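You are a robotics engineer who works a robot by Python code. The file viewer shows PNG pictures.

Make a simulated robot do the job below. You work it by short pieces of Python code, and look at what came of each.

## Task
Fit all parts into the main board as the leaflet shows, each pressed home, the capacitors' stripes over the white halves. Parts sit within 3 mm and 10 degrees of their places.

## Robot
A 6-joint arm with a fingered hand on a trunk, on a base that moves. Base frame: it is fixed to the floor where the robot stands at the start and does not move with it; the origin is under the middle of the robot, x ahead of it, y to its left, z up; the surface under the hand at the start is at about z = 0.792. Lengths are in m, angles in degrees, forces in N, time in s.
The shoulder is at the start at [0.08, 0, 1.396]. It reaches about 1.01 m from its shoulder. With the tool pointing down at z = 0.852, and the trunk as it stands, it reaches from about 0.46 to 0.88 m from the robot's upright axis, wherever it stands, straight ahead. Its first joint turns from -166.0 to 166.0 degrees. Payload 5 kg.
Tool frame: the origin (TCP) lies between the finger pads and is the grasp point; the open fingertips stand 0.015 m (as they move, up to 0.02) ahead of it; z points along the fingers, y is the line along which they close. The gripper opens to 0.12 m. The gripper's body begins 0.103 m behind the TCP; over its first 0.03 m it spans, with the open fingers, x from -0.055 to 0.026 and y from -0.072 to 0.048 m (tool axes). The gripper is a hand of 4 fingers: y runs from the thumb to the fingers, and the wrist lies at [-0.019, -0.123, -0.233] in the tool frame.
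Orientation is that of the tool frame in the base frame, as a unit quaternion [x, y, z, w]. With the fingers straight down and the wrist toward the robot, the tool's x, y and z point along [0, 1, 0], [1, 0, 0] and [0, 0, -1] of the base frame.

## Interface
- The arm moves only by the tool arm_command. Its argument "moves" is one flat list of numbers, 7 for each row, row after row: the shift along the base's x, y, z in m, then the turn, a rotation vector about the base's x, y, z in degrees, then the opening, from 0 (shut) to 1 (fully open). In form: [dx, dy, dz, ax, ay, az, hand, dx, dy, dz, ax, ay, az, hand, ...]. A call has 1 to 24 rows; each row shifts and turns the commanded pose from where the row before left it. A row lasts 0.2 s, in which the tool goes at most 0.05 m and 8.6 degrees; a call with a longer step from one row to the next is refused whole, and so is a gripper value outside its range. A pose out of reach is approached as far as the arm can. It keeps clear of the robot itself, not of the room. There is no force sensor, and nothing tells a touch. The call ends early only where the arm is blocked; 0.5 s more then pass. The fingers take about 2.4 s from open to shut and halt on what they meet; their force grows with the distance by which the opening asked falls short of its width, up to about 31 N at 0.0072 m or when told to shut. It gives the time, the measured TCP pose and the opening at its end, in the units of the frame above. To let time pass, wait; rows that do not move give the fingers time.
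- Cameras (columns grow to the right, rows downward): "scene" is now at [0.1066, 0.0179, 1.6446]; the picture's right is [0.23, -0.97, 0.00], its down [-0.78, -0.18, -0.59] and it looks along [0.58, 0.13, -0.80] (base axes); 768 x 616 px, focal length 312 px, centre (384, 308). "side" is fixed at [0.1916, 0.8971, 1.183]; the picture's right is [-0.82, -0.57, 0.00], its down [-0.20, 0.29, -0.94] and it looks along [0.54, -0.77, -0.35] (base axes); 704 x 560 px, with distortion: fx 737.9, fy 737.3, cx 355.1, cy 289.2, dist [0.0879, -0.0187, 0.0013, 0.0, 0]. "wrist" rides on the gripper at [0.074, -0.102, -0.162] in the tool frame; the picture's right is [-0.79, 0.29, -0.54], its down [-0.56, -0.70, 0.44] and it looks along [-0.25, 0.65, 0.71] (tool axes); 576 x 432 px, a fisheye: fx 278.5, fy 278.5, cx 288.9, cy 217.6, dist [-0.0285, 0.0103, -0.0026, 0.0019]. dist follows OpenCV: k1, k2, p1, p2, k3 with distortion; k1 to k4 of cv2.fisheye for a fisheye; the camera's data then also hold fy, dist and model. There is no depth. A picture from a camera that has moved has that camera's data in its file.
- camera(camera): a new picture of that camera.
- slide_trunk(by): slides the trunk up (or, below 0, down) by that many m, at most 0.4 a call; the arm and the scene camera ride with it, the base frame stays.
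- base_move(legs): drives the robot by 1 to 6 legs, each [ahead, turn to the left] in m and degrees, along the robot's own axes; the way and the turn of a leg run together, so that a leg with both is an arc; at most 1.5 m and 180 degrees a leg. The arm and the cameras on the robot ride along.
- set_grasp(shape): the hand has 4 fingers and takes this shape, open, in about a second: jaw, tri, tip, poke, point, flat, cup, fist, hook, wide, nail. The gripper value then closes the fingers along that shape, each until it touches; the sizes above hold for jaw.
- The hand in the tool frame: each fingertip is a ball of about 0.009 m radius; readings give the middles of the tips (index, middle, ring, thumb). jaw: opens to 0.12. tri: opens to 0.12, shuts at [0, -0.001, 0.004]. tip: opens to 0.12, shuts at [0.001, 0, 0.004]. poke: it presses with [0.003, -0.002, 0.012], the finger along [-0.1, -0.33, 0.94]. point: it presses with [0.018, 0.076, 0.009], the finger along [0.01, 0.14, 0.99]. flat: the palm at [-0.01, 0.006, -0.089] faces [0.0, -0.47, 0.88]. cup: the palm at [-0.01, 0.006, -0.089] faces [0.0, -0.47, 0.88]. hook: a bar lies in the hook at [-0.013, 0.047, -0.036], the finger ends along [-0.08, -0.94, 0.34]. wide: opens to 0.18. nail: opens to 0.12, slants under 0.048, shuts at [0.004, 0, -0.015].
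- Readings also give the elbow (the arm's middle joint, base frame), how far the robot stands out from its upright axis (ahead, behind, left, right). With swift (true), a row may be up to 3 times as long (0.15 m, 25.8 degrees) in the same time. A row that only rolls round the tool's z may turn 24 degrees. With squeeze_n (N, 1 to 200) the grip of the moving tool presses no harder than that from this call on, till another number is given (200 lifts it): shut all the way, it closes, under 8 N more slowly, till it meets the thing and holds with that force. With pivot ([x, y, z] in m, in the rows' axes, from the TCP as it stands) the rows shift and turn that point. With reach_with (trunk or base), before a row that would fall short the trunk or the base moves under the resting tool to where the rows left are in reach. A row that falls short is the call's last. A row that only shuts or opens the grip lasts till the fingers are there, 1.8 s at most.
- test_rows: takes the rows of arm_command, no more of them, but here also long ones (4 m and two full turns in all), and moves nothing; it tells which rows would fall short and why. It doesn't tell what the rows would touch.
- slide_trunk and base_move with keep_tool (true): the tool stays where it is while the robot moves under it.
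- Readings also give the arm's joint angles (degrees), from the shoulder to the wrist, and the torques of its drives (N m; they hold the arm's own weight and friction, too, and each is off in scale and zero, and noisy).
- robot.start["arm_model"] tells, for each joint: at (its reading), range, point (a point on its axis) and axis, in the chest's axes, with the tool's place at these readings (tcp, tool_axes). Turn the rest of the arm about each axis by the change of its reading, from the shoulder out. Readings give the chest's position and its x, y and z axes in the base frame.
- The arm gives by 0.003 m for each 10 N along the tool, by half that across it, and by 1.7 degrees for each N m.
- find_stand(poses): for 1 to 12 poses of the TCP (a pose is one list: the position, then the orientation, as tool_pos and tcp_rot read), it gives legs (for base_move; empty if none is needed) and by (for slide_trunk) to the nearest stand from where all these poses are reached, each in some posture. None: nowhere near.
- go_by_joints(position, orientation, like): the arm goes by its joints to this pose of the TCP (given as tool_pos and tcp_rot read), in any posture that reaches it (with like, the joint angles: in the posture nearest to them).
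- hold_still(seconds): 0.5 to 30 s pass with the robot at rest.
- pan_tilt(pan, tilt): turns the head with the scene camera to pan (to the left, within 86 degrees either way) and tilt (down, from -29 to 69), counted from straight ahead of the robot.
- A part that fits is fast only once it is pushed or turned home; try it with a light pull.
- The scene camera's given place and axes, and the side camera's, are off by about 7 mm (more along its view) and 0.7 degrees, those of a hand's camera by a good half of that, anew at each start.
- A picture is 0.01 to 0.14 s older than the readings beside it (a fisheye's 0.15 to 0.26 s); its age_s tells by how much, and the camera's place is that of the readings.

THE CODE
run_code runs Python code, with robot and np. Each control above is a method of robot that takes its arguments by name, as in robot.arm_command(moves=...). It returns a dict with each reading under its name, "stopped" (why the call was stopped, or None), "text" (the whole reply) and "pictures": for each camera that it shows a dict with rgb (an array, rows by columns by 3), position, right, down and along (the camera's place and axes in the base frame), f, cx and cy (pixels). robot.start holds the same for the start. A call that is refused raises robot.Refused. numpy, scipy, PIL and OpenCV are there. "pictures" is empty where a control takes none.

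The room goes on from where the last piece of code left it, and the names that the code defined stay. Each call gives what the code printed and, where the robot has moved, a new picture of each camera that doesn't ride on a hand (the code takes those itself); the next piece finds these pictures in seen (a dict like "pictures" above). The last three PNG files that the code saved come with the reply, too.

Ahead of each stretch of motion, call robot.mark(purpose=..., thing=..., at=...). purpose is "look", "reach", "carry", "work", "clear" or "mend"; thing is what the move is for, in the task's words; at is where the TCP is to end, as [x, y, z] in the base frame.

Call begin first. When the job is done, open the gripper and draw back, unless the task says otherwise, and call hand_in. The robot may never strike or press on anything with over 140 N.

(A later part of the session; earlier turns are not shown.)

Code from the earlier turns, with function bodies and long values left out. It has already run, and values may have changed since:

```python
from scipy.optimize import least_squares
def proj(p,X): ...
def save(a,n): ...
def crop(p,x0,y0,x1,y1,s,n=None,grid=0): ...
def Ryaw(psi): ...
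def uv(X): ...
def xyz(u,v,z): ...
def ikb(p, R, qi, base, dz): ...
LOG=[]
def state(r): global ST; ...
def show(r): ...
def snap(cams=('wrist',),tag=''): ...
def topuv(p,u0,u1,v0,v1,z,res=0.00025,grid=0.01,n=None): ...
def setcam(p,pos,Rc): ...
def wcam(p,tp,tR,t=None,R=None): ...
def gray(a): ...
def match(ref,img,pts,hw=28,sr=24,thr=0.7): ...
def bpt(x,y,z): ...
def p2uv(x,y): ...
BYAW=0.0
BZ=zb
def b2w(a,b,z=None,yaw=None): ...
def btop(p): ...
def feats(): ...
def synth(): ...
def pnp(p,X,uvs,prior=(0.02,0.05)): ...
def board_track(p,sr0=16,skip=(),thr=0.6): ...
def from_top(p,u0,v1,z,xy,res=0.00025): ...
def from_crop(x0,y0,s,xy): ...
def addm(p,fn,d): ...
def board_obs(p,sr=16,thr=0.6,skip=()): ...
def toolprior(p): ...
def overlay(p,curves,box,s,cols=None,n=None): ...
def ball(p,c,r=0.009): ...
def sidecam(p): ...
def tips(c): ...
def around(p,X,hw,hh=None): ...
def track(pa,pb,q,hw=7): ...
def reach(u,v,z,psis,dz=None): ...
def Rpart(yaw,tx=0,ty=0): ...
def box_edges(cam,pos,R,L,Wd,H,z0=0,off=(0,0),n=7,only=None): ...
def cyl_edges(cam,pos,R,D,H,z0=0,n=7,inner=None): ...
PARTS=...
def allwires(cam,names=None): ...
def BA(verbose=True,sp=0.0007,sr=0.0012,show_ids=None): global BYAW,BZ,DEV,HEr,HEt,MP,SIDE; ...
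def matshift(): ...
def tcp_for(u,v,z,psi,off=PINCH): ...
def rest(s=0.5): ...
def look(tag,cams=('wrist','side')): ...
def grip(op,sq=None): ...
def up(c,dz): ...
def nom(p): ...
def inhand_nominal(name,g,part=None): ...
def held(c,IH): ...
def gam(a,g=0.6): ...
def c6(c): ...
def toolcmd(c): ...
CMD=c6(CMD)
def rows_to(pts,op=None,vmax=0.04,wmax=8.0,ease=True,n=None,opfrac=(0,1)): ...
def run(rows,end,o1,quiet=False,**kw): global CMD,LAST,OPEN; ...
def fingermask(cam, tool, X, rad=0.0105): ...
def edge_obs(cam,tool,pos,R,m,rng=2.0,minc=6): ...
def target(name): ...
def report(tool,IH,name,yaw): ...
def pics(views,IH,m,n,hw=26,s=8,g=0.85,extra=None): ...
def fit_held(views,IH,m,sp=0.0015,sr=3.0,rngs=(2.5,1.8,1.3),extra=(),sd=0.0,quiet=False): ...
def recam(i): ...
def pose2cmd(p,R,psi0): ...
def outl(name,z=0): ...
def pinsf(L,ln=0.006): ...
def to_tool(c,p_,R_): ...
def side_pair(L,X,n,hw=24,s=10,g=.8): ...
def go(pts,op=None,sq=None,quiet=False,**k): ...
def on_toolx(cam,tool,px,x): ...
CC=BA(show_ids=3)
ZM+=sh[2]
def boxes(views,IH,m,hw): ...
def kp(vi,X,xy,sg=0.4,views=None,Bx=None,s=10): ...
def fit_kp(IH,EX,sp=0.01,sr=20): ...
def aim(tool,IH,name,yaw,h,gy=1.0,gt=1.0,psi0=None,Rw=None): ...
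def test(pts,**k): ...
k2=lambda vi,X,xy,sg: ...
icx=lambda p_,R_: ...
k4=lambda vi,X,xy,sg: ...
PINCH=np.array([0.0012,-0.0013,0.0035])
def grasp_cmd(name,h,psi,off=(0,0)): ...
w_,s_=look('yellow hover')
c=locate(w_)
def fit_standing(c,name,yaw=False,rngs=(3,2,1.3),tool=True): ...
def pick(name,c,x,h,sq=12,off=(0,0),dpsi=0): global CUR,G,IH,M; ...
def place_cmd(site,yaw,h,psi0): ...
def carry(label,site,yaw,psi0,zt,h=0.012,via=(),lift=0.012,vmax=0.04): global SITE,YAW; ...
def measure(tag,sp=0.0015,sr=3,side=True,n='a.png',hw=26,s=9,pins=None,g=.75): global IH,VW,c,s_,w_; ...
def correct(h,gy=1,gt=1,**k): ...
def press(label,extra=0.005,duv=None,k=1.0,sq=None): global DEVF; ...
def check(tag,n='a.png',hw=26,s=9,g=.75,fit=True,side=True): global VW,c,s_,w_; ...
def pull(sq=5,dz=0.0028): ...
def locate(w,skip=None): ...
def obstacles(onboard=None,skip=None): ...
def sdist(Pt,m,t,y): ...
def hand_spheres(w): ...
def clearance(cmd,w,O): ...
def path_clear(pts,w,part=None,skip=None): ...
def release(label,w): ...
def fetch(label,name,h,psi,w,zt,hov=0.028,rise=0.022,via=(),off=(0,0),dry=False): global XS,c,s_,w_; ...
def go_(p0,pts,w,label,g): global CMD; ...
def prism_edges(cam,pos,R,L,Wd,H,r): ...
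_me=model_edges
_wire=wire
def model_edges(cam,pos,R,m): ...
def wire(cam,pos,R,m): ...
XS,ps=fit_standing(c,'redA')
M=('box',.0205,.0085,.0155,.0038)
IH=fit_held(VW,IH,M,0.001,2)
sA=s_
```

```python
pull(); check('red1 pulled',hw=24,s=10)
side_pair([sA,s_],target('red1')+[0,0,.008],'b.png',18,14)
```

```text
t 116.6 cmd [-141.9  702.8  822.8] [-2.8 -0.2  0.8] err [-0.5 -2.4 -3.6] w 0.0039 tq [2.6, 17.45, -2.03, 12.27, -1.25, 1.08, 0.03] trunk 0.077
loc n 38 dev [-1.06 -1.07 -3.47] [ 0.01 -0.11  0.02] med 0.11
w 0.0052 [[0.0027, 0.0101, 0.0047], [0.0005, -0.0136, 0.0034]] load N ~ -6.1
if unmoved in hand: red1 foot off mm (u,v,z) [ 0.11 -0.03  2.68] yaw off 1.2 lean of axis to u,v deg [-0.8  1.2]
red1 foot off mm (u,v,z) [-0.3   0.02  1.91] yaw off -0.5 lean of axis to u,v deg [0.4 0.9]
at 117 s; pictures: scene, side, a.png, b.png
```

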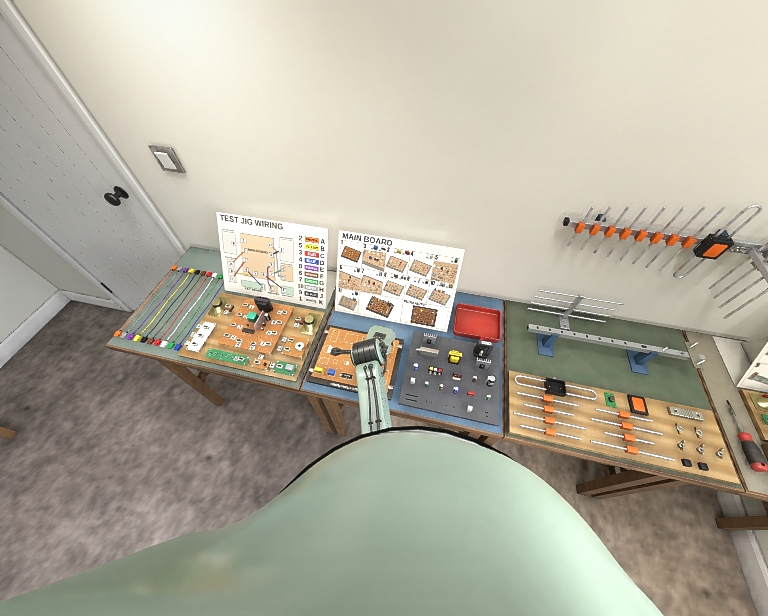

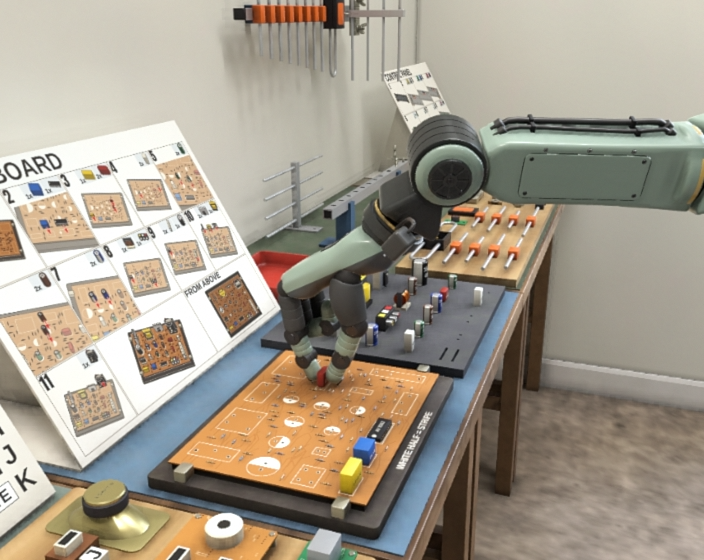

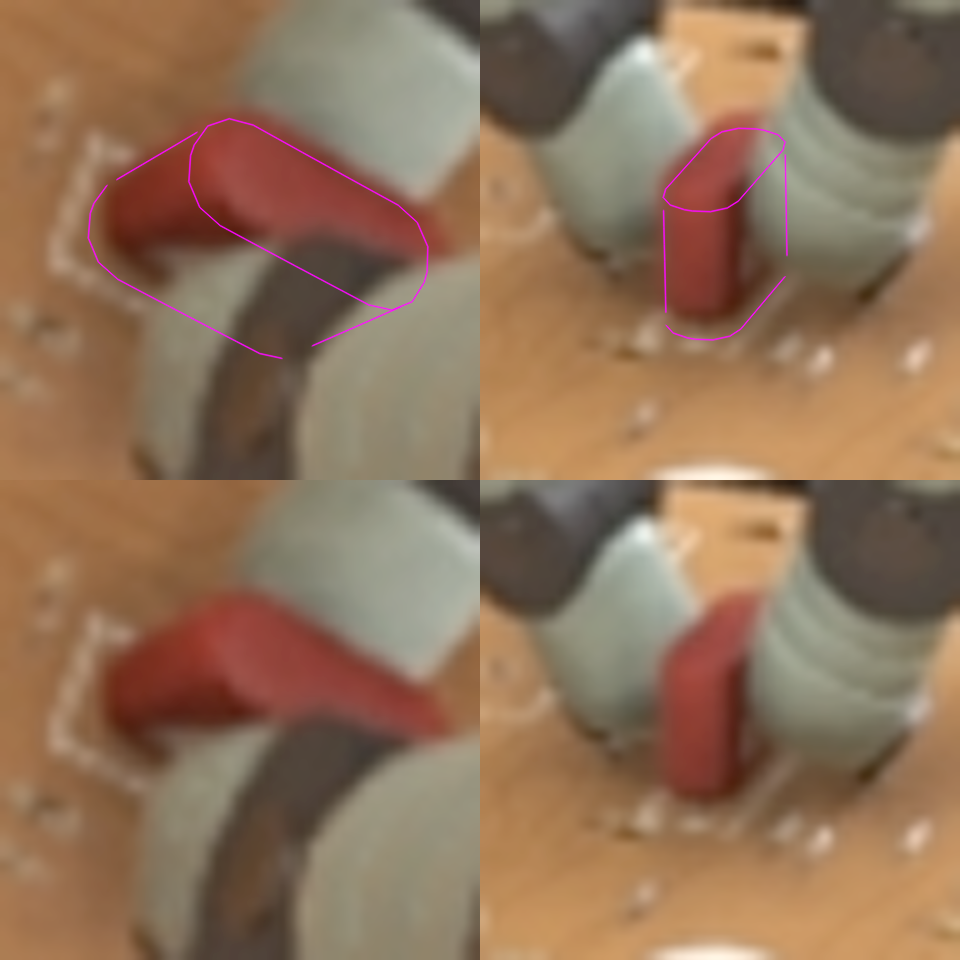

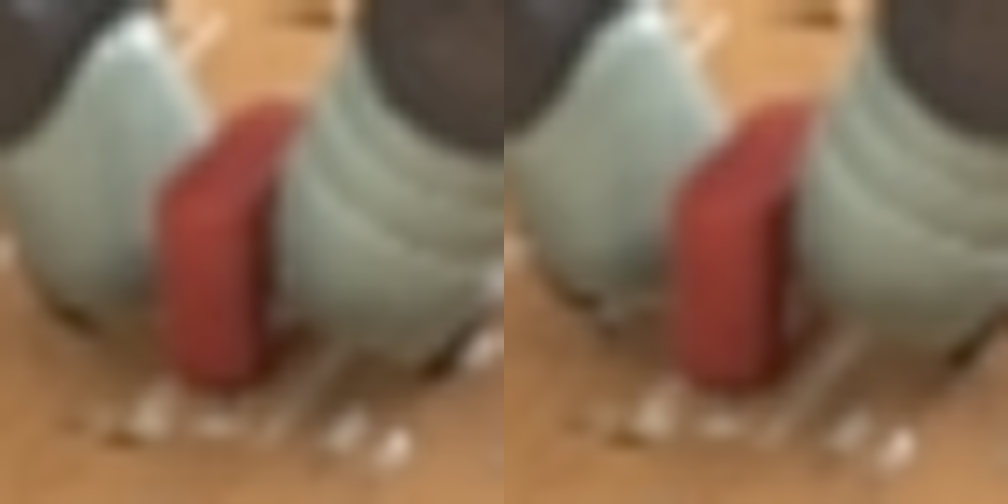

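```python
STAND={'redA':0.0018,'redB':0.0018}
PARTS['redA'][0]=PARTS['redB'][0]=M
def fit_standing(c,name,yaw=False,rngs=(3,2,1.3),tool=True):
    m,u,v,y=PARTS[name]; x=np.zeros(3)
    pose=lambda x:(xyz(u+x[0],v+x[1],ZM+STAND.get(name,0)),Rpart(y+x[2]))
    for rng in rngs:
        o=edge_obs(c,c if tool else None,*pose(x),m,rng)
        def f(x):
            p_,R_=pose(x); return np.r_[((proj(c,p_+o[:,:3]@R_.T)-o[:,3:5])*o[:,5:7]).sum(1)*o[:,7]/0.4,x[:2]/0.003,x[2]/(3 if yaw else .01)]
        x=least_squares(f,x,loss='cauchy',f_scale=1.5,x_scale=[.001,.001,1]).x
    print(name,'stands off by mm',(x[:2]*1e3).round(2),'n',len(o)); return x,pose(x)
def pick(name,c,x,h,sq=12,off=(0,0),dpsi=0):
    global G,IH,M,CUR
    M,u,v,y=PARTS[name]; CUR=name; u+=x[0]; v+=x[1]
    dev=uv(c['tp'])-CMD[:3]
    G=c6(tcp_for(u+off[0],v+off[1],ZM+h,CMD[3]+dpsi,PINCH)); tp,tR=toolcmd(G); IH=(tR.T@(xyz(u,v,ZM+STAND.get(name,0))-tp),tR.T@Rpart(y+x[2])); G[:3]-=dev
    dz=CMD[2]-G[2]
    go([up(G,dz*0.55),G],vmax=0.012,quiet=True); r=grip(0,sq)
    if ST['width']<0.002: raise RuntimeError('empty')
DEVEST=np.array([-0.001,-0.001,-0.0013])
release('red capacitor',0.019)
ps=fetch('red capacitor','redB',0.013,-4,0.018,0.856,hov=0.034)
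pics([(c,c),(sidecam(s_),c)],to_tool(c,*ps),PARTS['redB'][0],'a.png',hw=24,s=10,g=.7)
```

```text
clear (np.float64(23.2), 'brownB') at grasp (np.float64(0.0048627328034769705), 'brownB')
t 121.7 cmd [175.  644.6 843.7] [-4.  0.  0.] err [-1.2 -3.2 -1.3] w 0.0196 tq [1.91, 12.4, -1.8, 11.01, 0.08, 0.79, 0.07] trunk 0.077
loc n 14 dev [-1.82 -2.24 -0.32] [0.03 0.1  0.1 ] med 0.07
redB stands off by mm [-0.22  0.71] n 36
w 0.0196
at 122 s; pictures: scene, side, a.png
```

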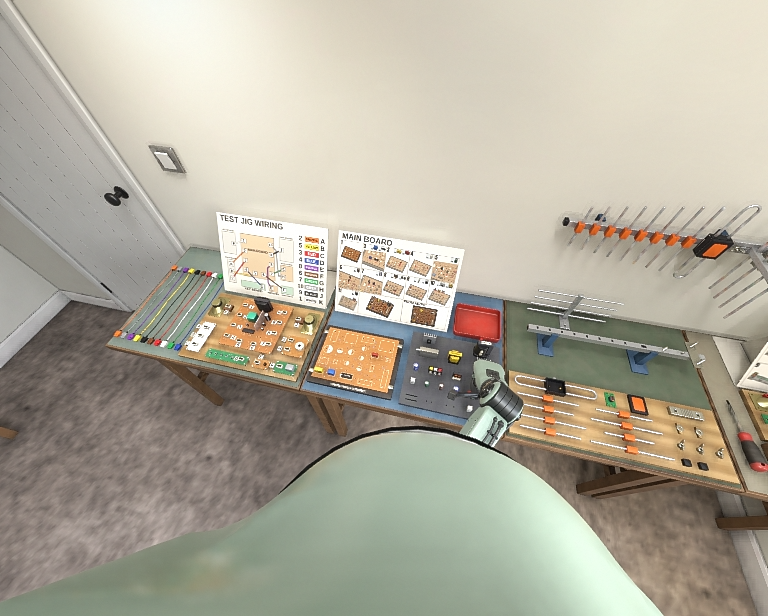

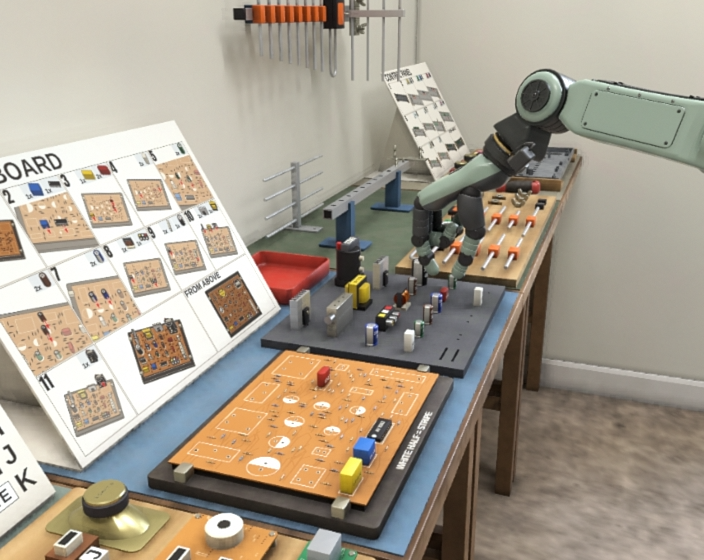

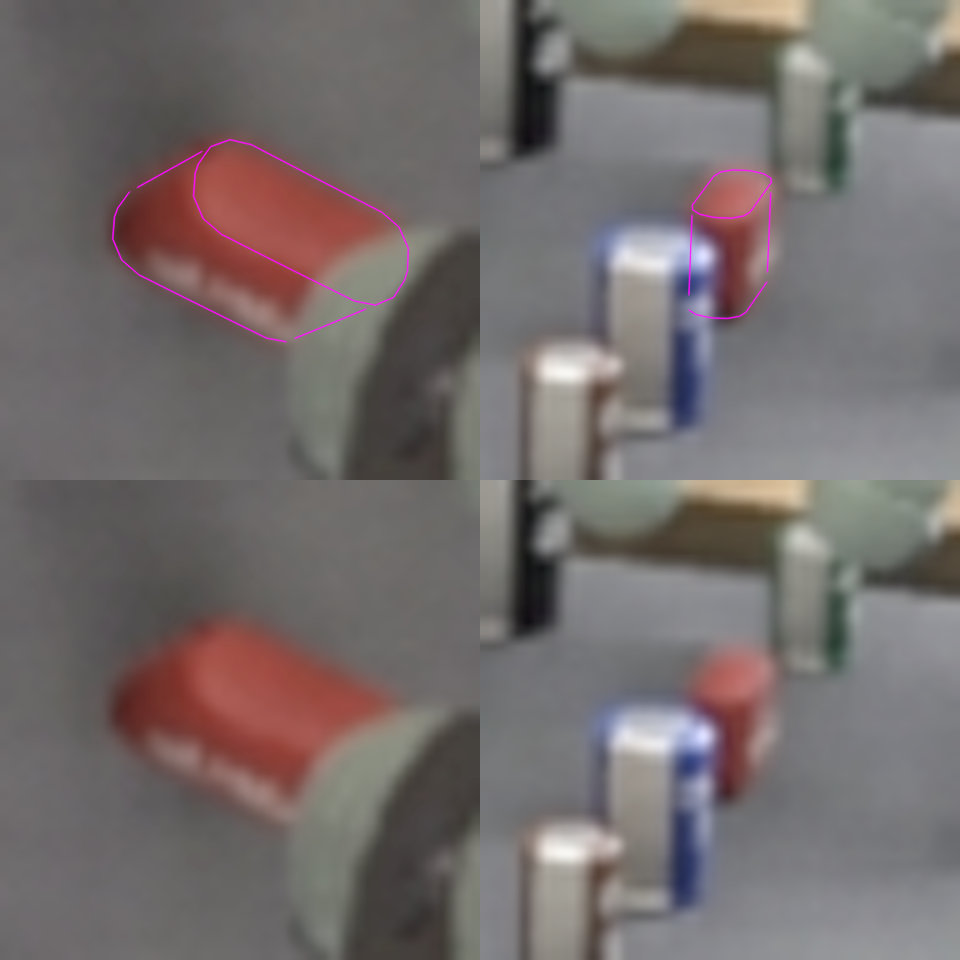

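```python
def carry(label,site,yaw,psi0,zt,h=0.012,via=(),lift=0.012,vmax=0.04,minc=2.0):
    global SITE,YAW,CMD
    SITE,YAW=site,yaw; t=place_cmd(site,yaw,h,psi0)
    a=CMD.copy(); d=t-a; Lh=np.linalg.norm(d[:2]); f=min(0.2,0.02/Lh)
    p1=a+d*f*0.5; p1[2]=zt; p2=t-d*f; p2[2]=max(zt,t[2]); p3=up(t,max(0.004,(zt-t[2])*0.55))
    p0=up(a,max(lift,(zt-a[2])*0.75)); w=max(ST['width'],0.004)
    cl=path_clear([p0,p1,*via,p2,p3,t],w,CUR,CUR); print('clear',cl,'seated',clearance(up(t,-h-0.002),w+0.012,obstacles(skip=CUR)))
    if cl[0]<minc: raise RuntimeError('tight')
    robot.mark(purpose='carry',thing=label,at=xyz(*up(t,-h)[:3]).tolist())
    r1,e1,_=rows_to([up(a,lift)],vmax=0.006,ease=False)
    CMD=e1; r2,e2,o=rows_to([p0,p1,*via,p2,p3],vmax=vmax); CMD=e2; r3,e3,o=rows_to([t],vmax=0.01,ease=False); CMD=a
    run(r1+r2+r3,e3,o)
pick('redB',c,XS,0.013)
carry('red capacitor','red2',90,86,0.856,h=0.013)
measure('red2 above',pins=[(-.0075,0),(.0075,0)],hw=24,s=10,side=False)
```

```text
t 123.9 cmd [175.6 646.6 808.7] [-4.  0.  0.] err [-0.3 -0.8 -0.6] w 0.0029 tq [2.55, 10.45, -2.05, 9.61, -0.25, 0.06, 0.03] trunk 0.077
clear (np.float64(8.9), 'brownB') seated (np.float64(0.02994833771972466), 'redA')
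t 127.7 cmd [-146.5  658.5  831.7] [86.1  0.   0. ] err [-0.4 -1.9 -2.5] w 0.0033 tq [2.71, 17.99, -2.01, 10.34, 0.86, -0.29, 0.02] trunk 0.077
loc n 27 dev [-0.91 -2.02 -2.17] [ 0.08 -0.04  0.05] med 0.12
w 0.0033 [[0.0027, 0.0104, 0.0048], [-0.0001, -0.0116, 0.003]]
fit: shift mm(tool) [ 0.93  1.43 -0.76] rot deg(tool) [ 0.3 -0.7  0.4] dims  n/med [(20, 0.12)]
red2 foot off mm (u,v,z) [-1.31 -1.71 12.89] yaw off -0.3 lean of axis to u,v deg [-0.4 -0.7]
at 128 s; pictures: scene, side, a.png
```

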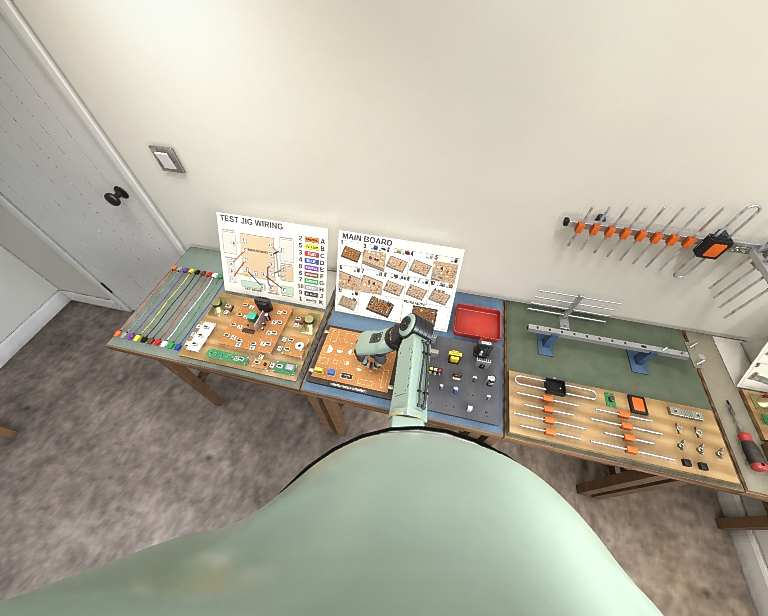

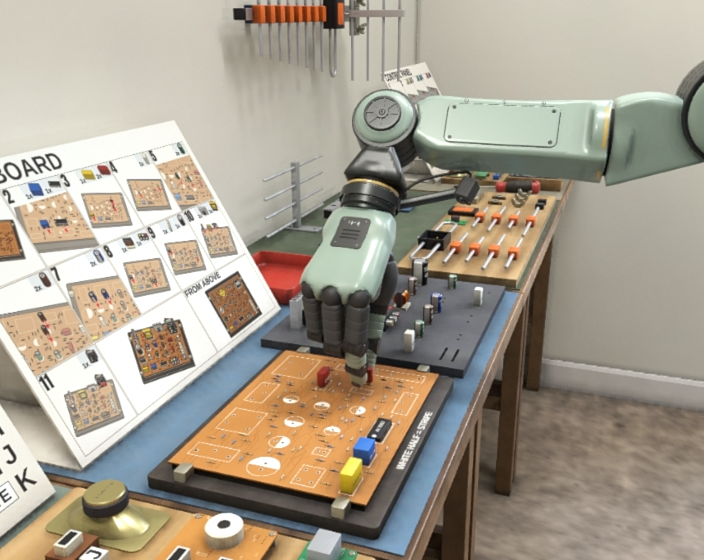

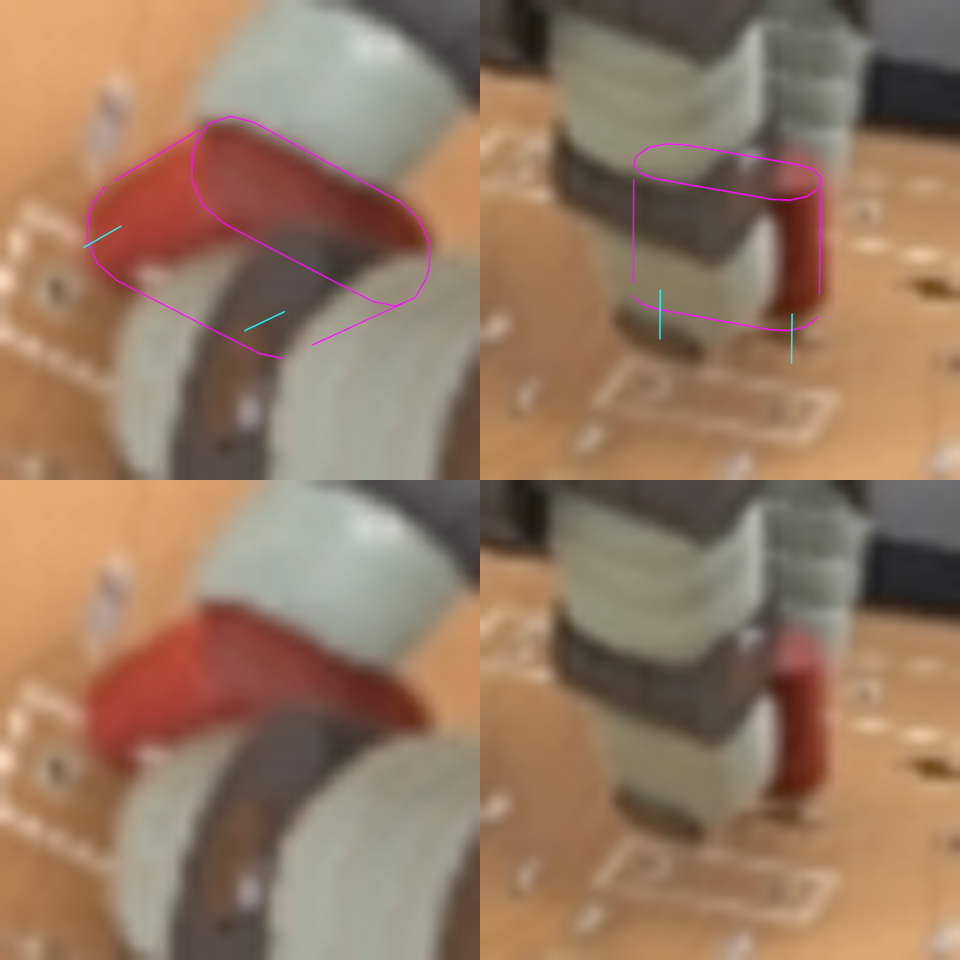

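```python
IH=fit_held(VW,IH,M,0.001,2); report(c,IH,SITE,YAW)
correct(0.009)
measure('red2 low',sp=0.0007,sr=1.5,pins=[(-.0075,0),(.0075,0)],hw=24,s=10)
```

```text
fit: shift mm(tool) [ 0.24 -0.47 -0.95] rot deg(tool) [1.5 1.  0.5] dims  n/med [(22, 0.16), (17, 0.34)]
red2 foot off mm (u,v,z) [-0.58 -2.18 13.84] yaw off -0.8 lean of axis to u,v deg [-1.8  0.3]
t 129.1 cmd [-145.5  660.6  826.8] [87.   0.3  1.8] err [ 0.4 -3.4 -2.4] w 0.0033 tq [2.31, 18.58, -1.92, 10.05, 0.81, -0.28, 0.05] trunk 0.077
loc n 24 dev [-0.57 -1.89 -2.16] [ 0.21 -0.35 -0.24] med 0.19
w 0.0033 [[0.0027, 0.0104, 0.0048], [-0.0001, -0.0116, 0.003]]
fit: shift mm(tool) [ 0.15 -0.21 -0.24] rot deg(tool) [ 0.  -0.7  0.1] dims  n/med [(22, 0.17), (17, 0.1)]
red2 foot off mm (u,v,z) [0.61 0.13 9.24] yaw off -0.4 lean of axis to u,v deg [-0.4 -0.8]
at 130 s; pictures: scene, side, a.png
```

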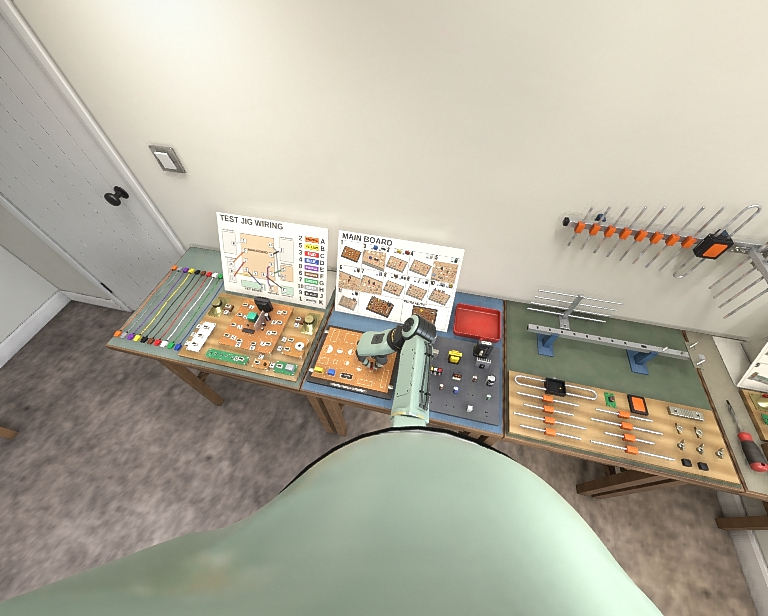

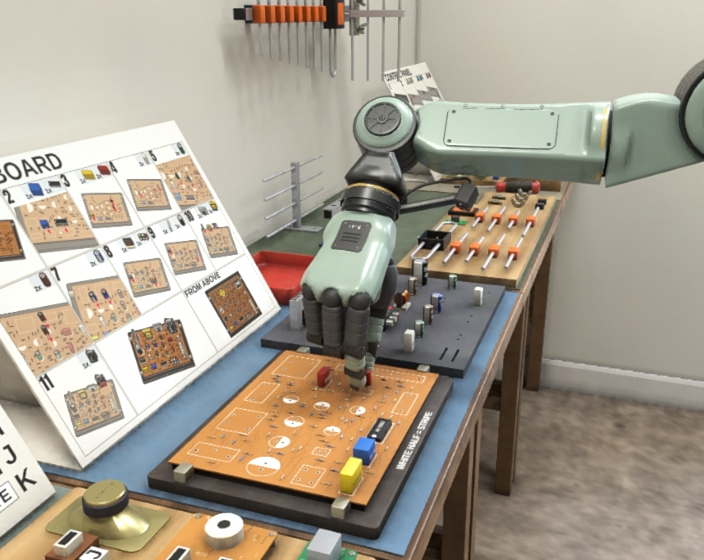

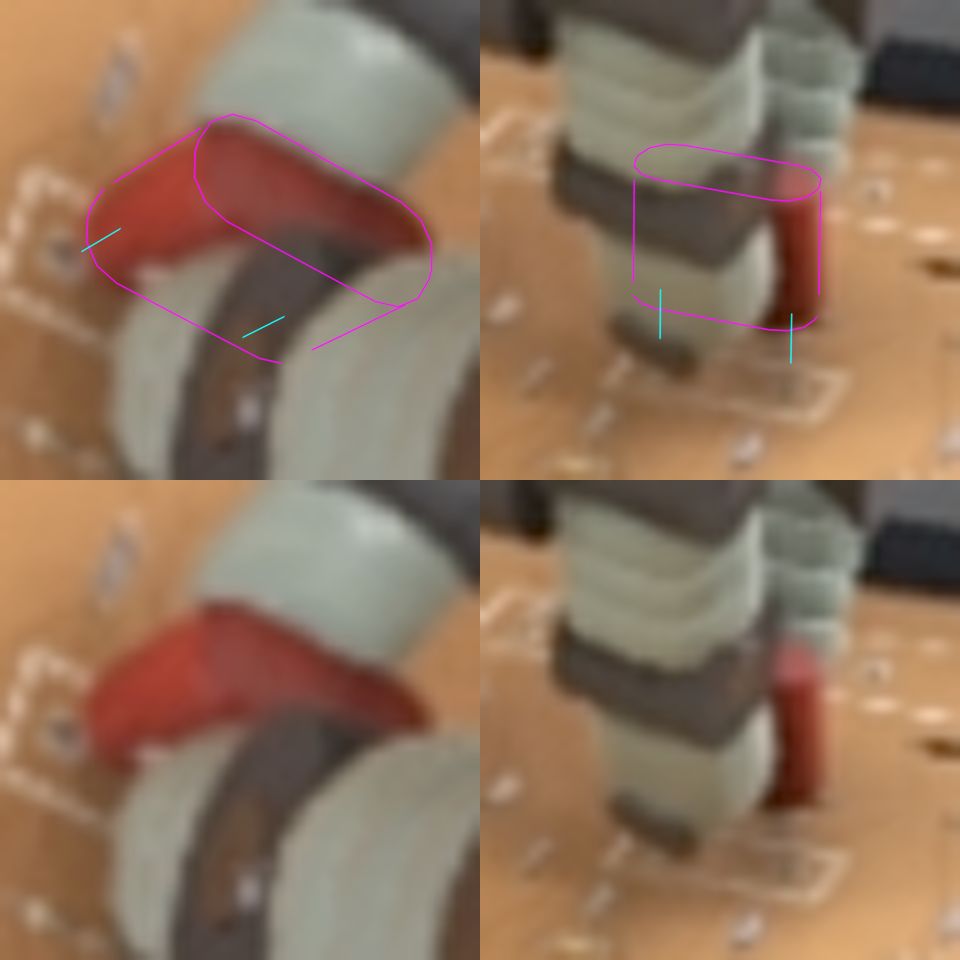

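```python
press('red capacitor',extra=0.004,k=0.7)
check('red2 pressed',hw=24,s=10,n='b.png'); sA=s_
pull(); check('red2 pulled',hw=24,s=10)
```

```text
t 131.0 cmd [-145.9  660.5  813.6] [87.   0.3  1.8] err [-0.4 -0.9  3.5] w 0.0031 tq [2.17, 13.43, -1.93, 5.8, -0.72, 0.03, -0.21] trunk 0.077
loc n 25 dev [-0.91 -1.21  4.21] [ 0.22 -0.24 -0.21] med 0.21
w 0.0031 [[0.0019, 0.0097, 0.0046], [0.0009, -0.0131, 0.0031]] load N ~ 21.3
if unmoved in hand: red2 foot off mm (u,v,z) [-0.18  0.72  2.38] yaw off -0.4 lean of axis to u,v deg [-0.3 -0.9]
red2 foot off mm (u,v,z) [-0.6   0.   -1.75] yaw off 0.0 lean of axis to u,v deg [-0.3  1.3]
t 133.1 cmd [-145.9  660.5  823.4] [87.   0.3  1.8] err [ 1.  -2.6 -2.6] w 0.0035 tq [2.06, 21.56, -1.87, 11.51, 1.46, -0.32, 0.06] trunk 0.077
loc n 25 dev [-0.72 -2.02 -3.64] [ 0.15 -0.35 -0.2 ] med 0.18
w 0.0035 [[0.0023, 0.0117, 0.0047], [0.0008, -0.0129, 0.0029]] load N ~ -4.9
if unmoved in hand: red2 foot off mm (u,v,z) [ 0.04 -0.11  4.3 ] yaw off -0.4 lean of axis to u,v deg [-0.4 -0.8]
red2 foot off mm (u,v,z) [-0.73 -0.32 -1.04] yaw off 0.1 lean of axis to u,v deg [-0.6 -0. ]
at 134 s; pictures: scene, side, b.png, a.png
```

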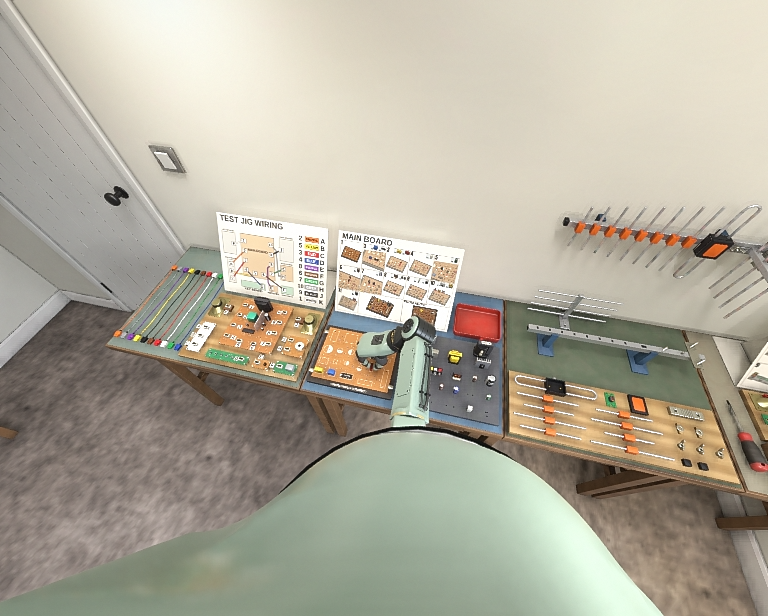

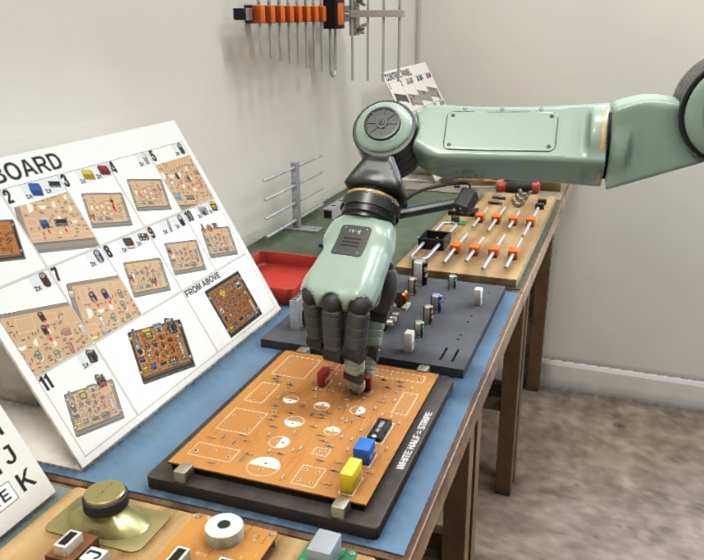

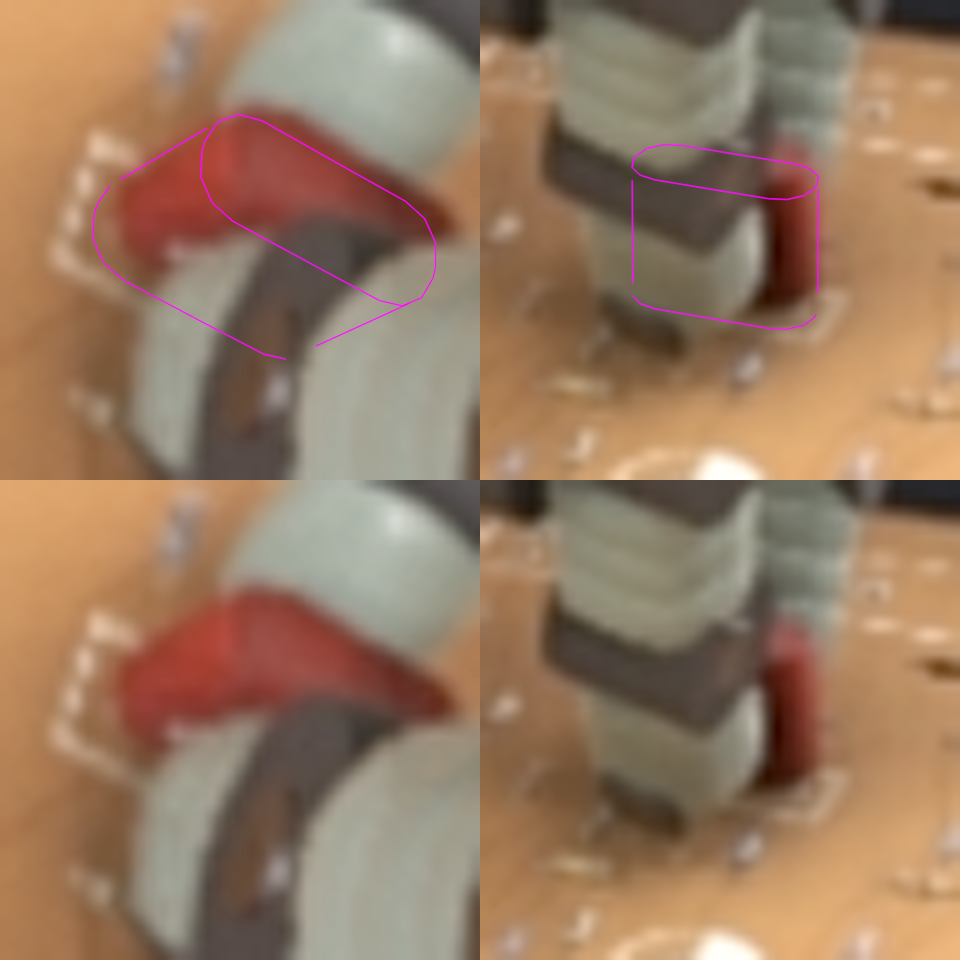

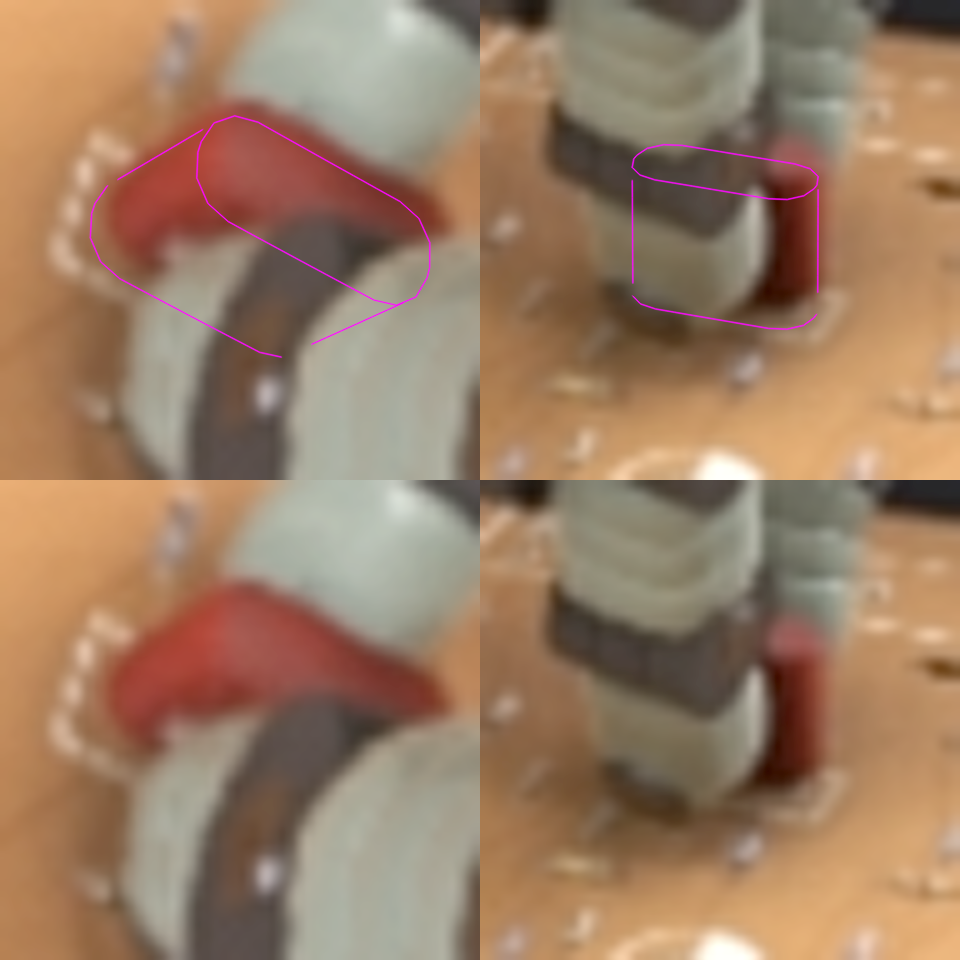

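```python
def seat_height(views,site,yaw,m,z0=0.001,rngs=(2,1.5,1.2),n=None,sxy=0.0004,hw=22,s=10):
    x=np.array([0,0,z0]); R_=Rpart(yaw+BYAW); P_=lambda x:target(site)+xyz(*x)
    for rng in rngs:
        obs=[edge_obs(cm,t,P_(x),R_,m,rng) for cm,t in views]
        f=lambda x:np.concatenate([((proj(cm,P_(x)+o[:,:3]@R_.T)-o[:,3:5])*o[:,5:7]).sum(1)*o[:,7]/0.4 for (cm,t),o in zip(views,obs)]+[x[:2]/sxy*3,[(x[2]-z0)/0.003]])
        x=least_squares(f,x,loss='cauchy',f_scale=1.5,x_scale=.001).x
    print(site,'seat mm',(x*1e3).round(2),[len(o) for o in obs])
    if n:
        cols=[]
        for cm,t in views:
            bx=around(cm,P_(x)+[0,0,.008],hw); cols.append(np.vstack([gam(overlay(cm,wire(cm,P_(x),R_,m),bx,s),.75),gam(crop(cm,*bx,s),.75)]))
        save(np.hstack(cols),n)
    return x
seat_height(VW,'red2',90,M,0.0025,n='a.png')
seat_height(VW[:1],'red2',90,M,0.0025)
w1_=[p for p in LOG if p['tag']=='red1 pulled']; c1=locate(w1_[0],skip=('relay','ic','yellow'))
seat_height([(c1,c1),(sidecam(w1_[1]),c1)],'red1',0,M,0.002,n='b.png')
seat_height([(c1,c1)],'red1',0,M,0.002)
seat_height([(sidecam(s_),None)],'red1',0,M,0.002)
```

```text
red2 seat mm [-0.27 -0.26  2.77] [22, 16]
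red2 seat mm [-0.06 -0.48  3.13] [22]
loc n 38 dev [-1.06 -1.07 -3.48] [ 0.01 -0.11  0.02] med 0.11
red1 seat mm [-0.18  0.14  1.94] [25, 31]
red1 seat mm [-0.27  0.08  2.33] [24]
red1 seat mm [ 0.01 -0.03  1.73] [53]
at 134 s; pictures: a.png, b.png
```

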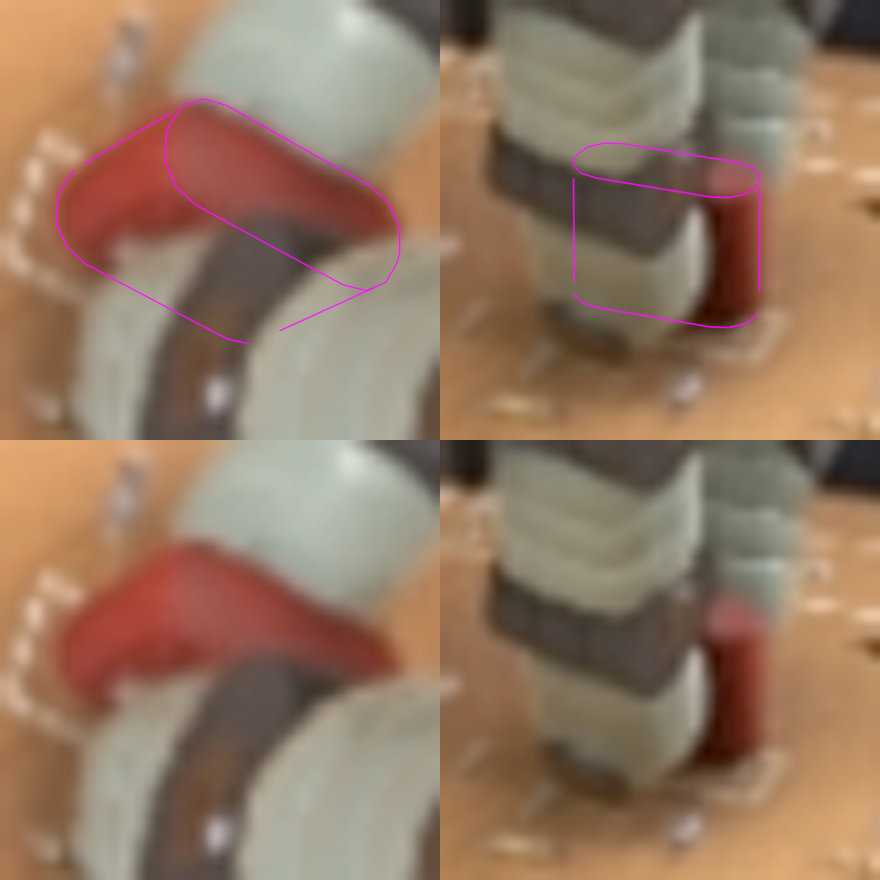

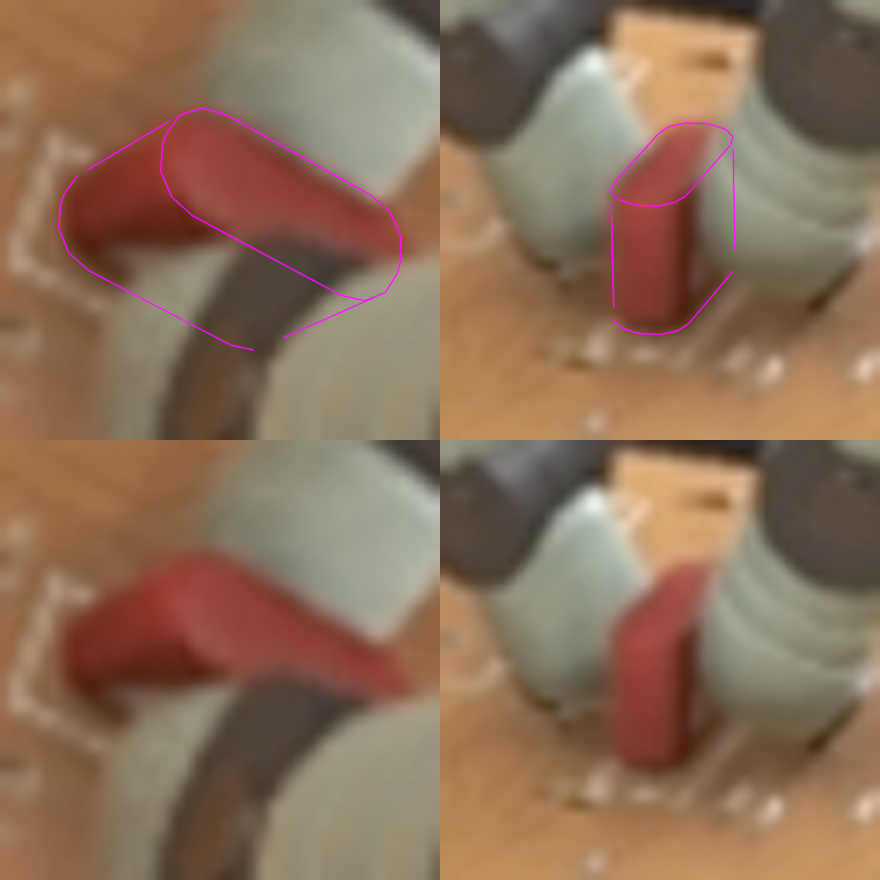

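```python
robot.mark(purpose='work',thing='red capacitor',at=xyz(*up(CMD,-0.006)[:3]).tolist())
grip(0.11,15); go([up(CMD,0.0008)],ease=False); grip(0,15)
wA,sA=look('red2 regrip'); cA=locate(wA); print(uv(cA['tp']))
go([up(CMD,-0.0075)+[0,-0.0004,0,0,0,0]],vmax=0.003)
w_,s_=look('red2 pressed2'); c=locate(w_); VW=[(c,c),(sidecam(s_),c)]; print(uv(c['tp']),ST['fingertips'])
seat_height(VW,'red2',90,M,0.002,n='a.png'); seat_height(VW[:1],'red2',90,M,0.002)
side_pair([sA,s_],target('red2')+[0,0,.008],'b.png',18,14)
```

```text
t 135.1 cmd [-145.9  660.5  823.4] [87.   0.3  1.8] err [-0.8 -2.7 -1.9] w 0.0121 tq [2.35, 18.29, -1.83, 9.69, 0.9, -0.37, 0.03] trunk 0.077
t 135.7 cmd [-145.9  660.5  824.2] [87.   0.3  1.8] err [-1.  -2.8 -2.1] w 0.0121 tq [2.12, 18.12, -1.95, 9.93, 0.85, -0.4, 0.05] trunk 0.077
t 137.0 cmd [-145.9  660.5  824.2] [87.   0.3  1.8] err [-0.8 -2.2 -1.7] w 0.0028 tq [1.93, 17.31, -1.9, 9.77, 0.74, -1.01, 0.22] trunk 0.077
loc n 23 dev [-0.81 -1.06 -2.22] [0.12 0.1  0.04] med 0.17
[-0.14675138  0.65946189  0.82196486]
t 138.5 cmd [-145.9  660.1  816.7] [87.   0.3  1.8] err [ 0.2 -0.8  3.2] w 0.0031 tq [2.34, 13.49, -1.94, 6.4, -0.54, -0.62, -0.13] trunk 0.077
loc n 23 dev [-0.9  -0.44  2.63] [0.18 0.18 0.03] med 0.18
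[-0.14684387  0.65968421  0.8193142 ] [[0.0037, 0.0103, 0.0051], [-0.011, -0.0029, -0.0692], [-0.0347, -0.0055, -0.078], [0.0006, -0.0118, 0.0029]]
red2 seat mm [-0.02 -0.46  0.96] [18, 19]
red2 seat mm [-0.03 -0.54  0.79] [19]
at 139 s; pictures: scene, side, a.png, b.png
```

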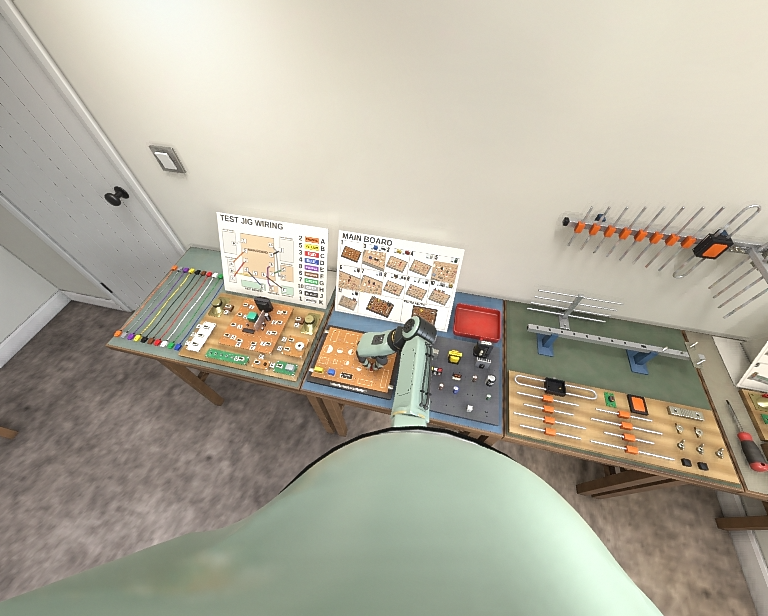

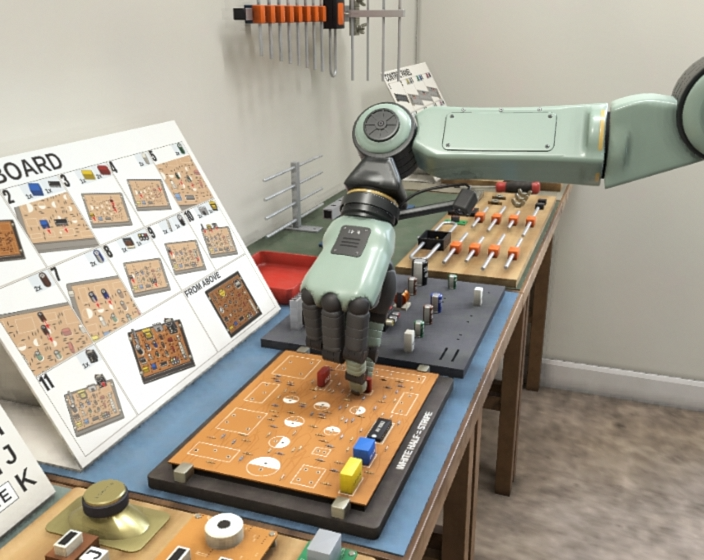

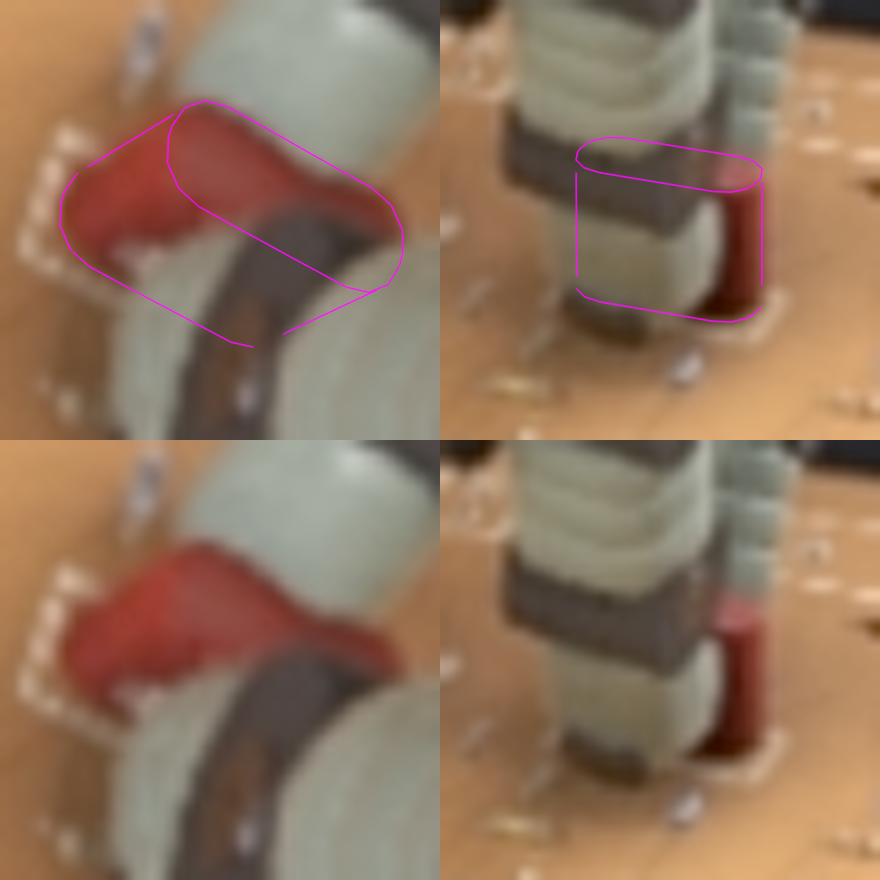

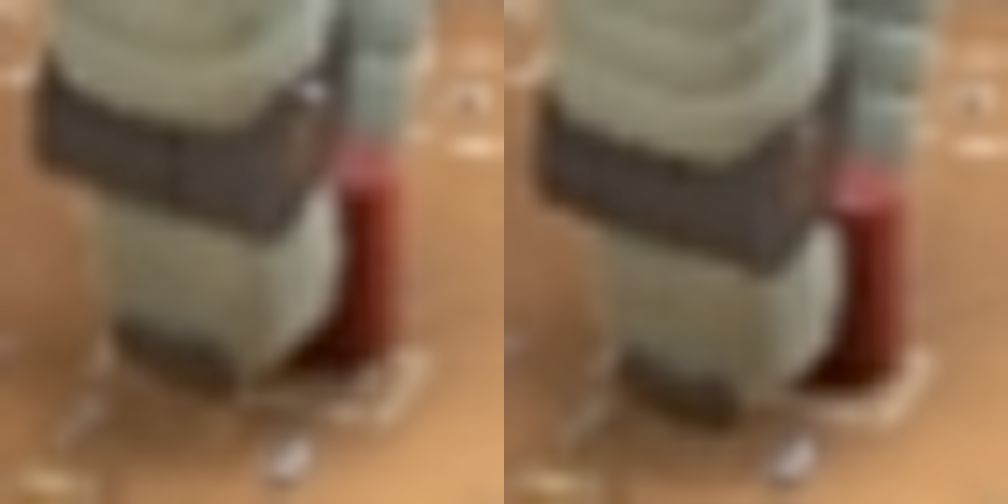

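```python
sA=s_
go([up(CMD,-0.003)],vmax=0.002,sq=25)
w_,s_=look('red2 pressed3'); c=locate(w_); VW=[(c,c),(sidecam(s_),c)]; print(uv(c['tp']),ST['fingertips'][0])
seat_height(VW,'red2',90,M,0.001); seat_height(VW[:1],'red2',90,M,0.001)
side_pair([sA,s_],target('red2')+[0,0,.008],'b.png',18,14)
S_=sidecam(s_); cols=[]
for site,yaw,mm in [('relay',0,('box',.019,.0149,.016)),('yellow',0,PARTS['yellow'][0]),('red1',0,M)]:
    seat_height([(S_,None)],site,yaw,mm,0.0005)
    bx=around(S_,target(site)+[0,0,.007],20); cols.append(np.vstack([overlay(S_,wire(S_,target(site),Rpart(BYAW),mm)+[outl(site)],bx,11),crop(S_,*bx,11)]))
save(np.hstack(cols),'a.png')
```

```text
t 139.8 cmd [-145.9  660.1  813.7] [87.   0.3  1.8] err [-0.7 -1.8  5.3] w 0.0031 tq [2.54, 11.45, -1.97, 5.25, -1.15, -0.15, -0.22] trunk 0.077
loc n 24 dev [-0.79 -1.29  4.94] [0.21 0.22 0.1 ] med 0.18
[-0.14673669  0.65883301  0.81861921] [0.0026, 0.0106, 0.0046]
red2 seat mm [-0.05 -0.47  0.9 ] [19, 19]
red2 seat mm [-0.02 -0.7   0.63] [21]
relay seat mm [-0.03  0.24  0.07] [50]
yellow seat mm [ 0.04 -0.12 -0.44] [48]
red1 seat mm [-0.01  0.01  1.61] [51]
at 140 s; pictures: scene, side, b.png, a.png
```

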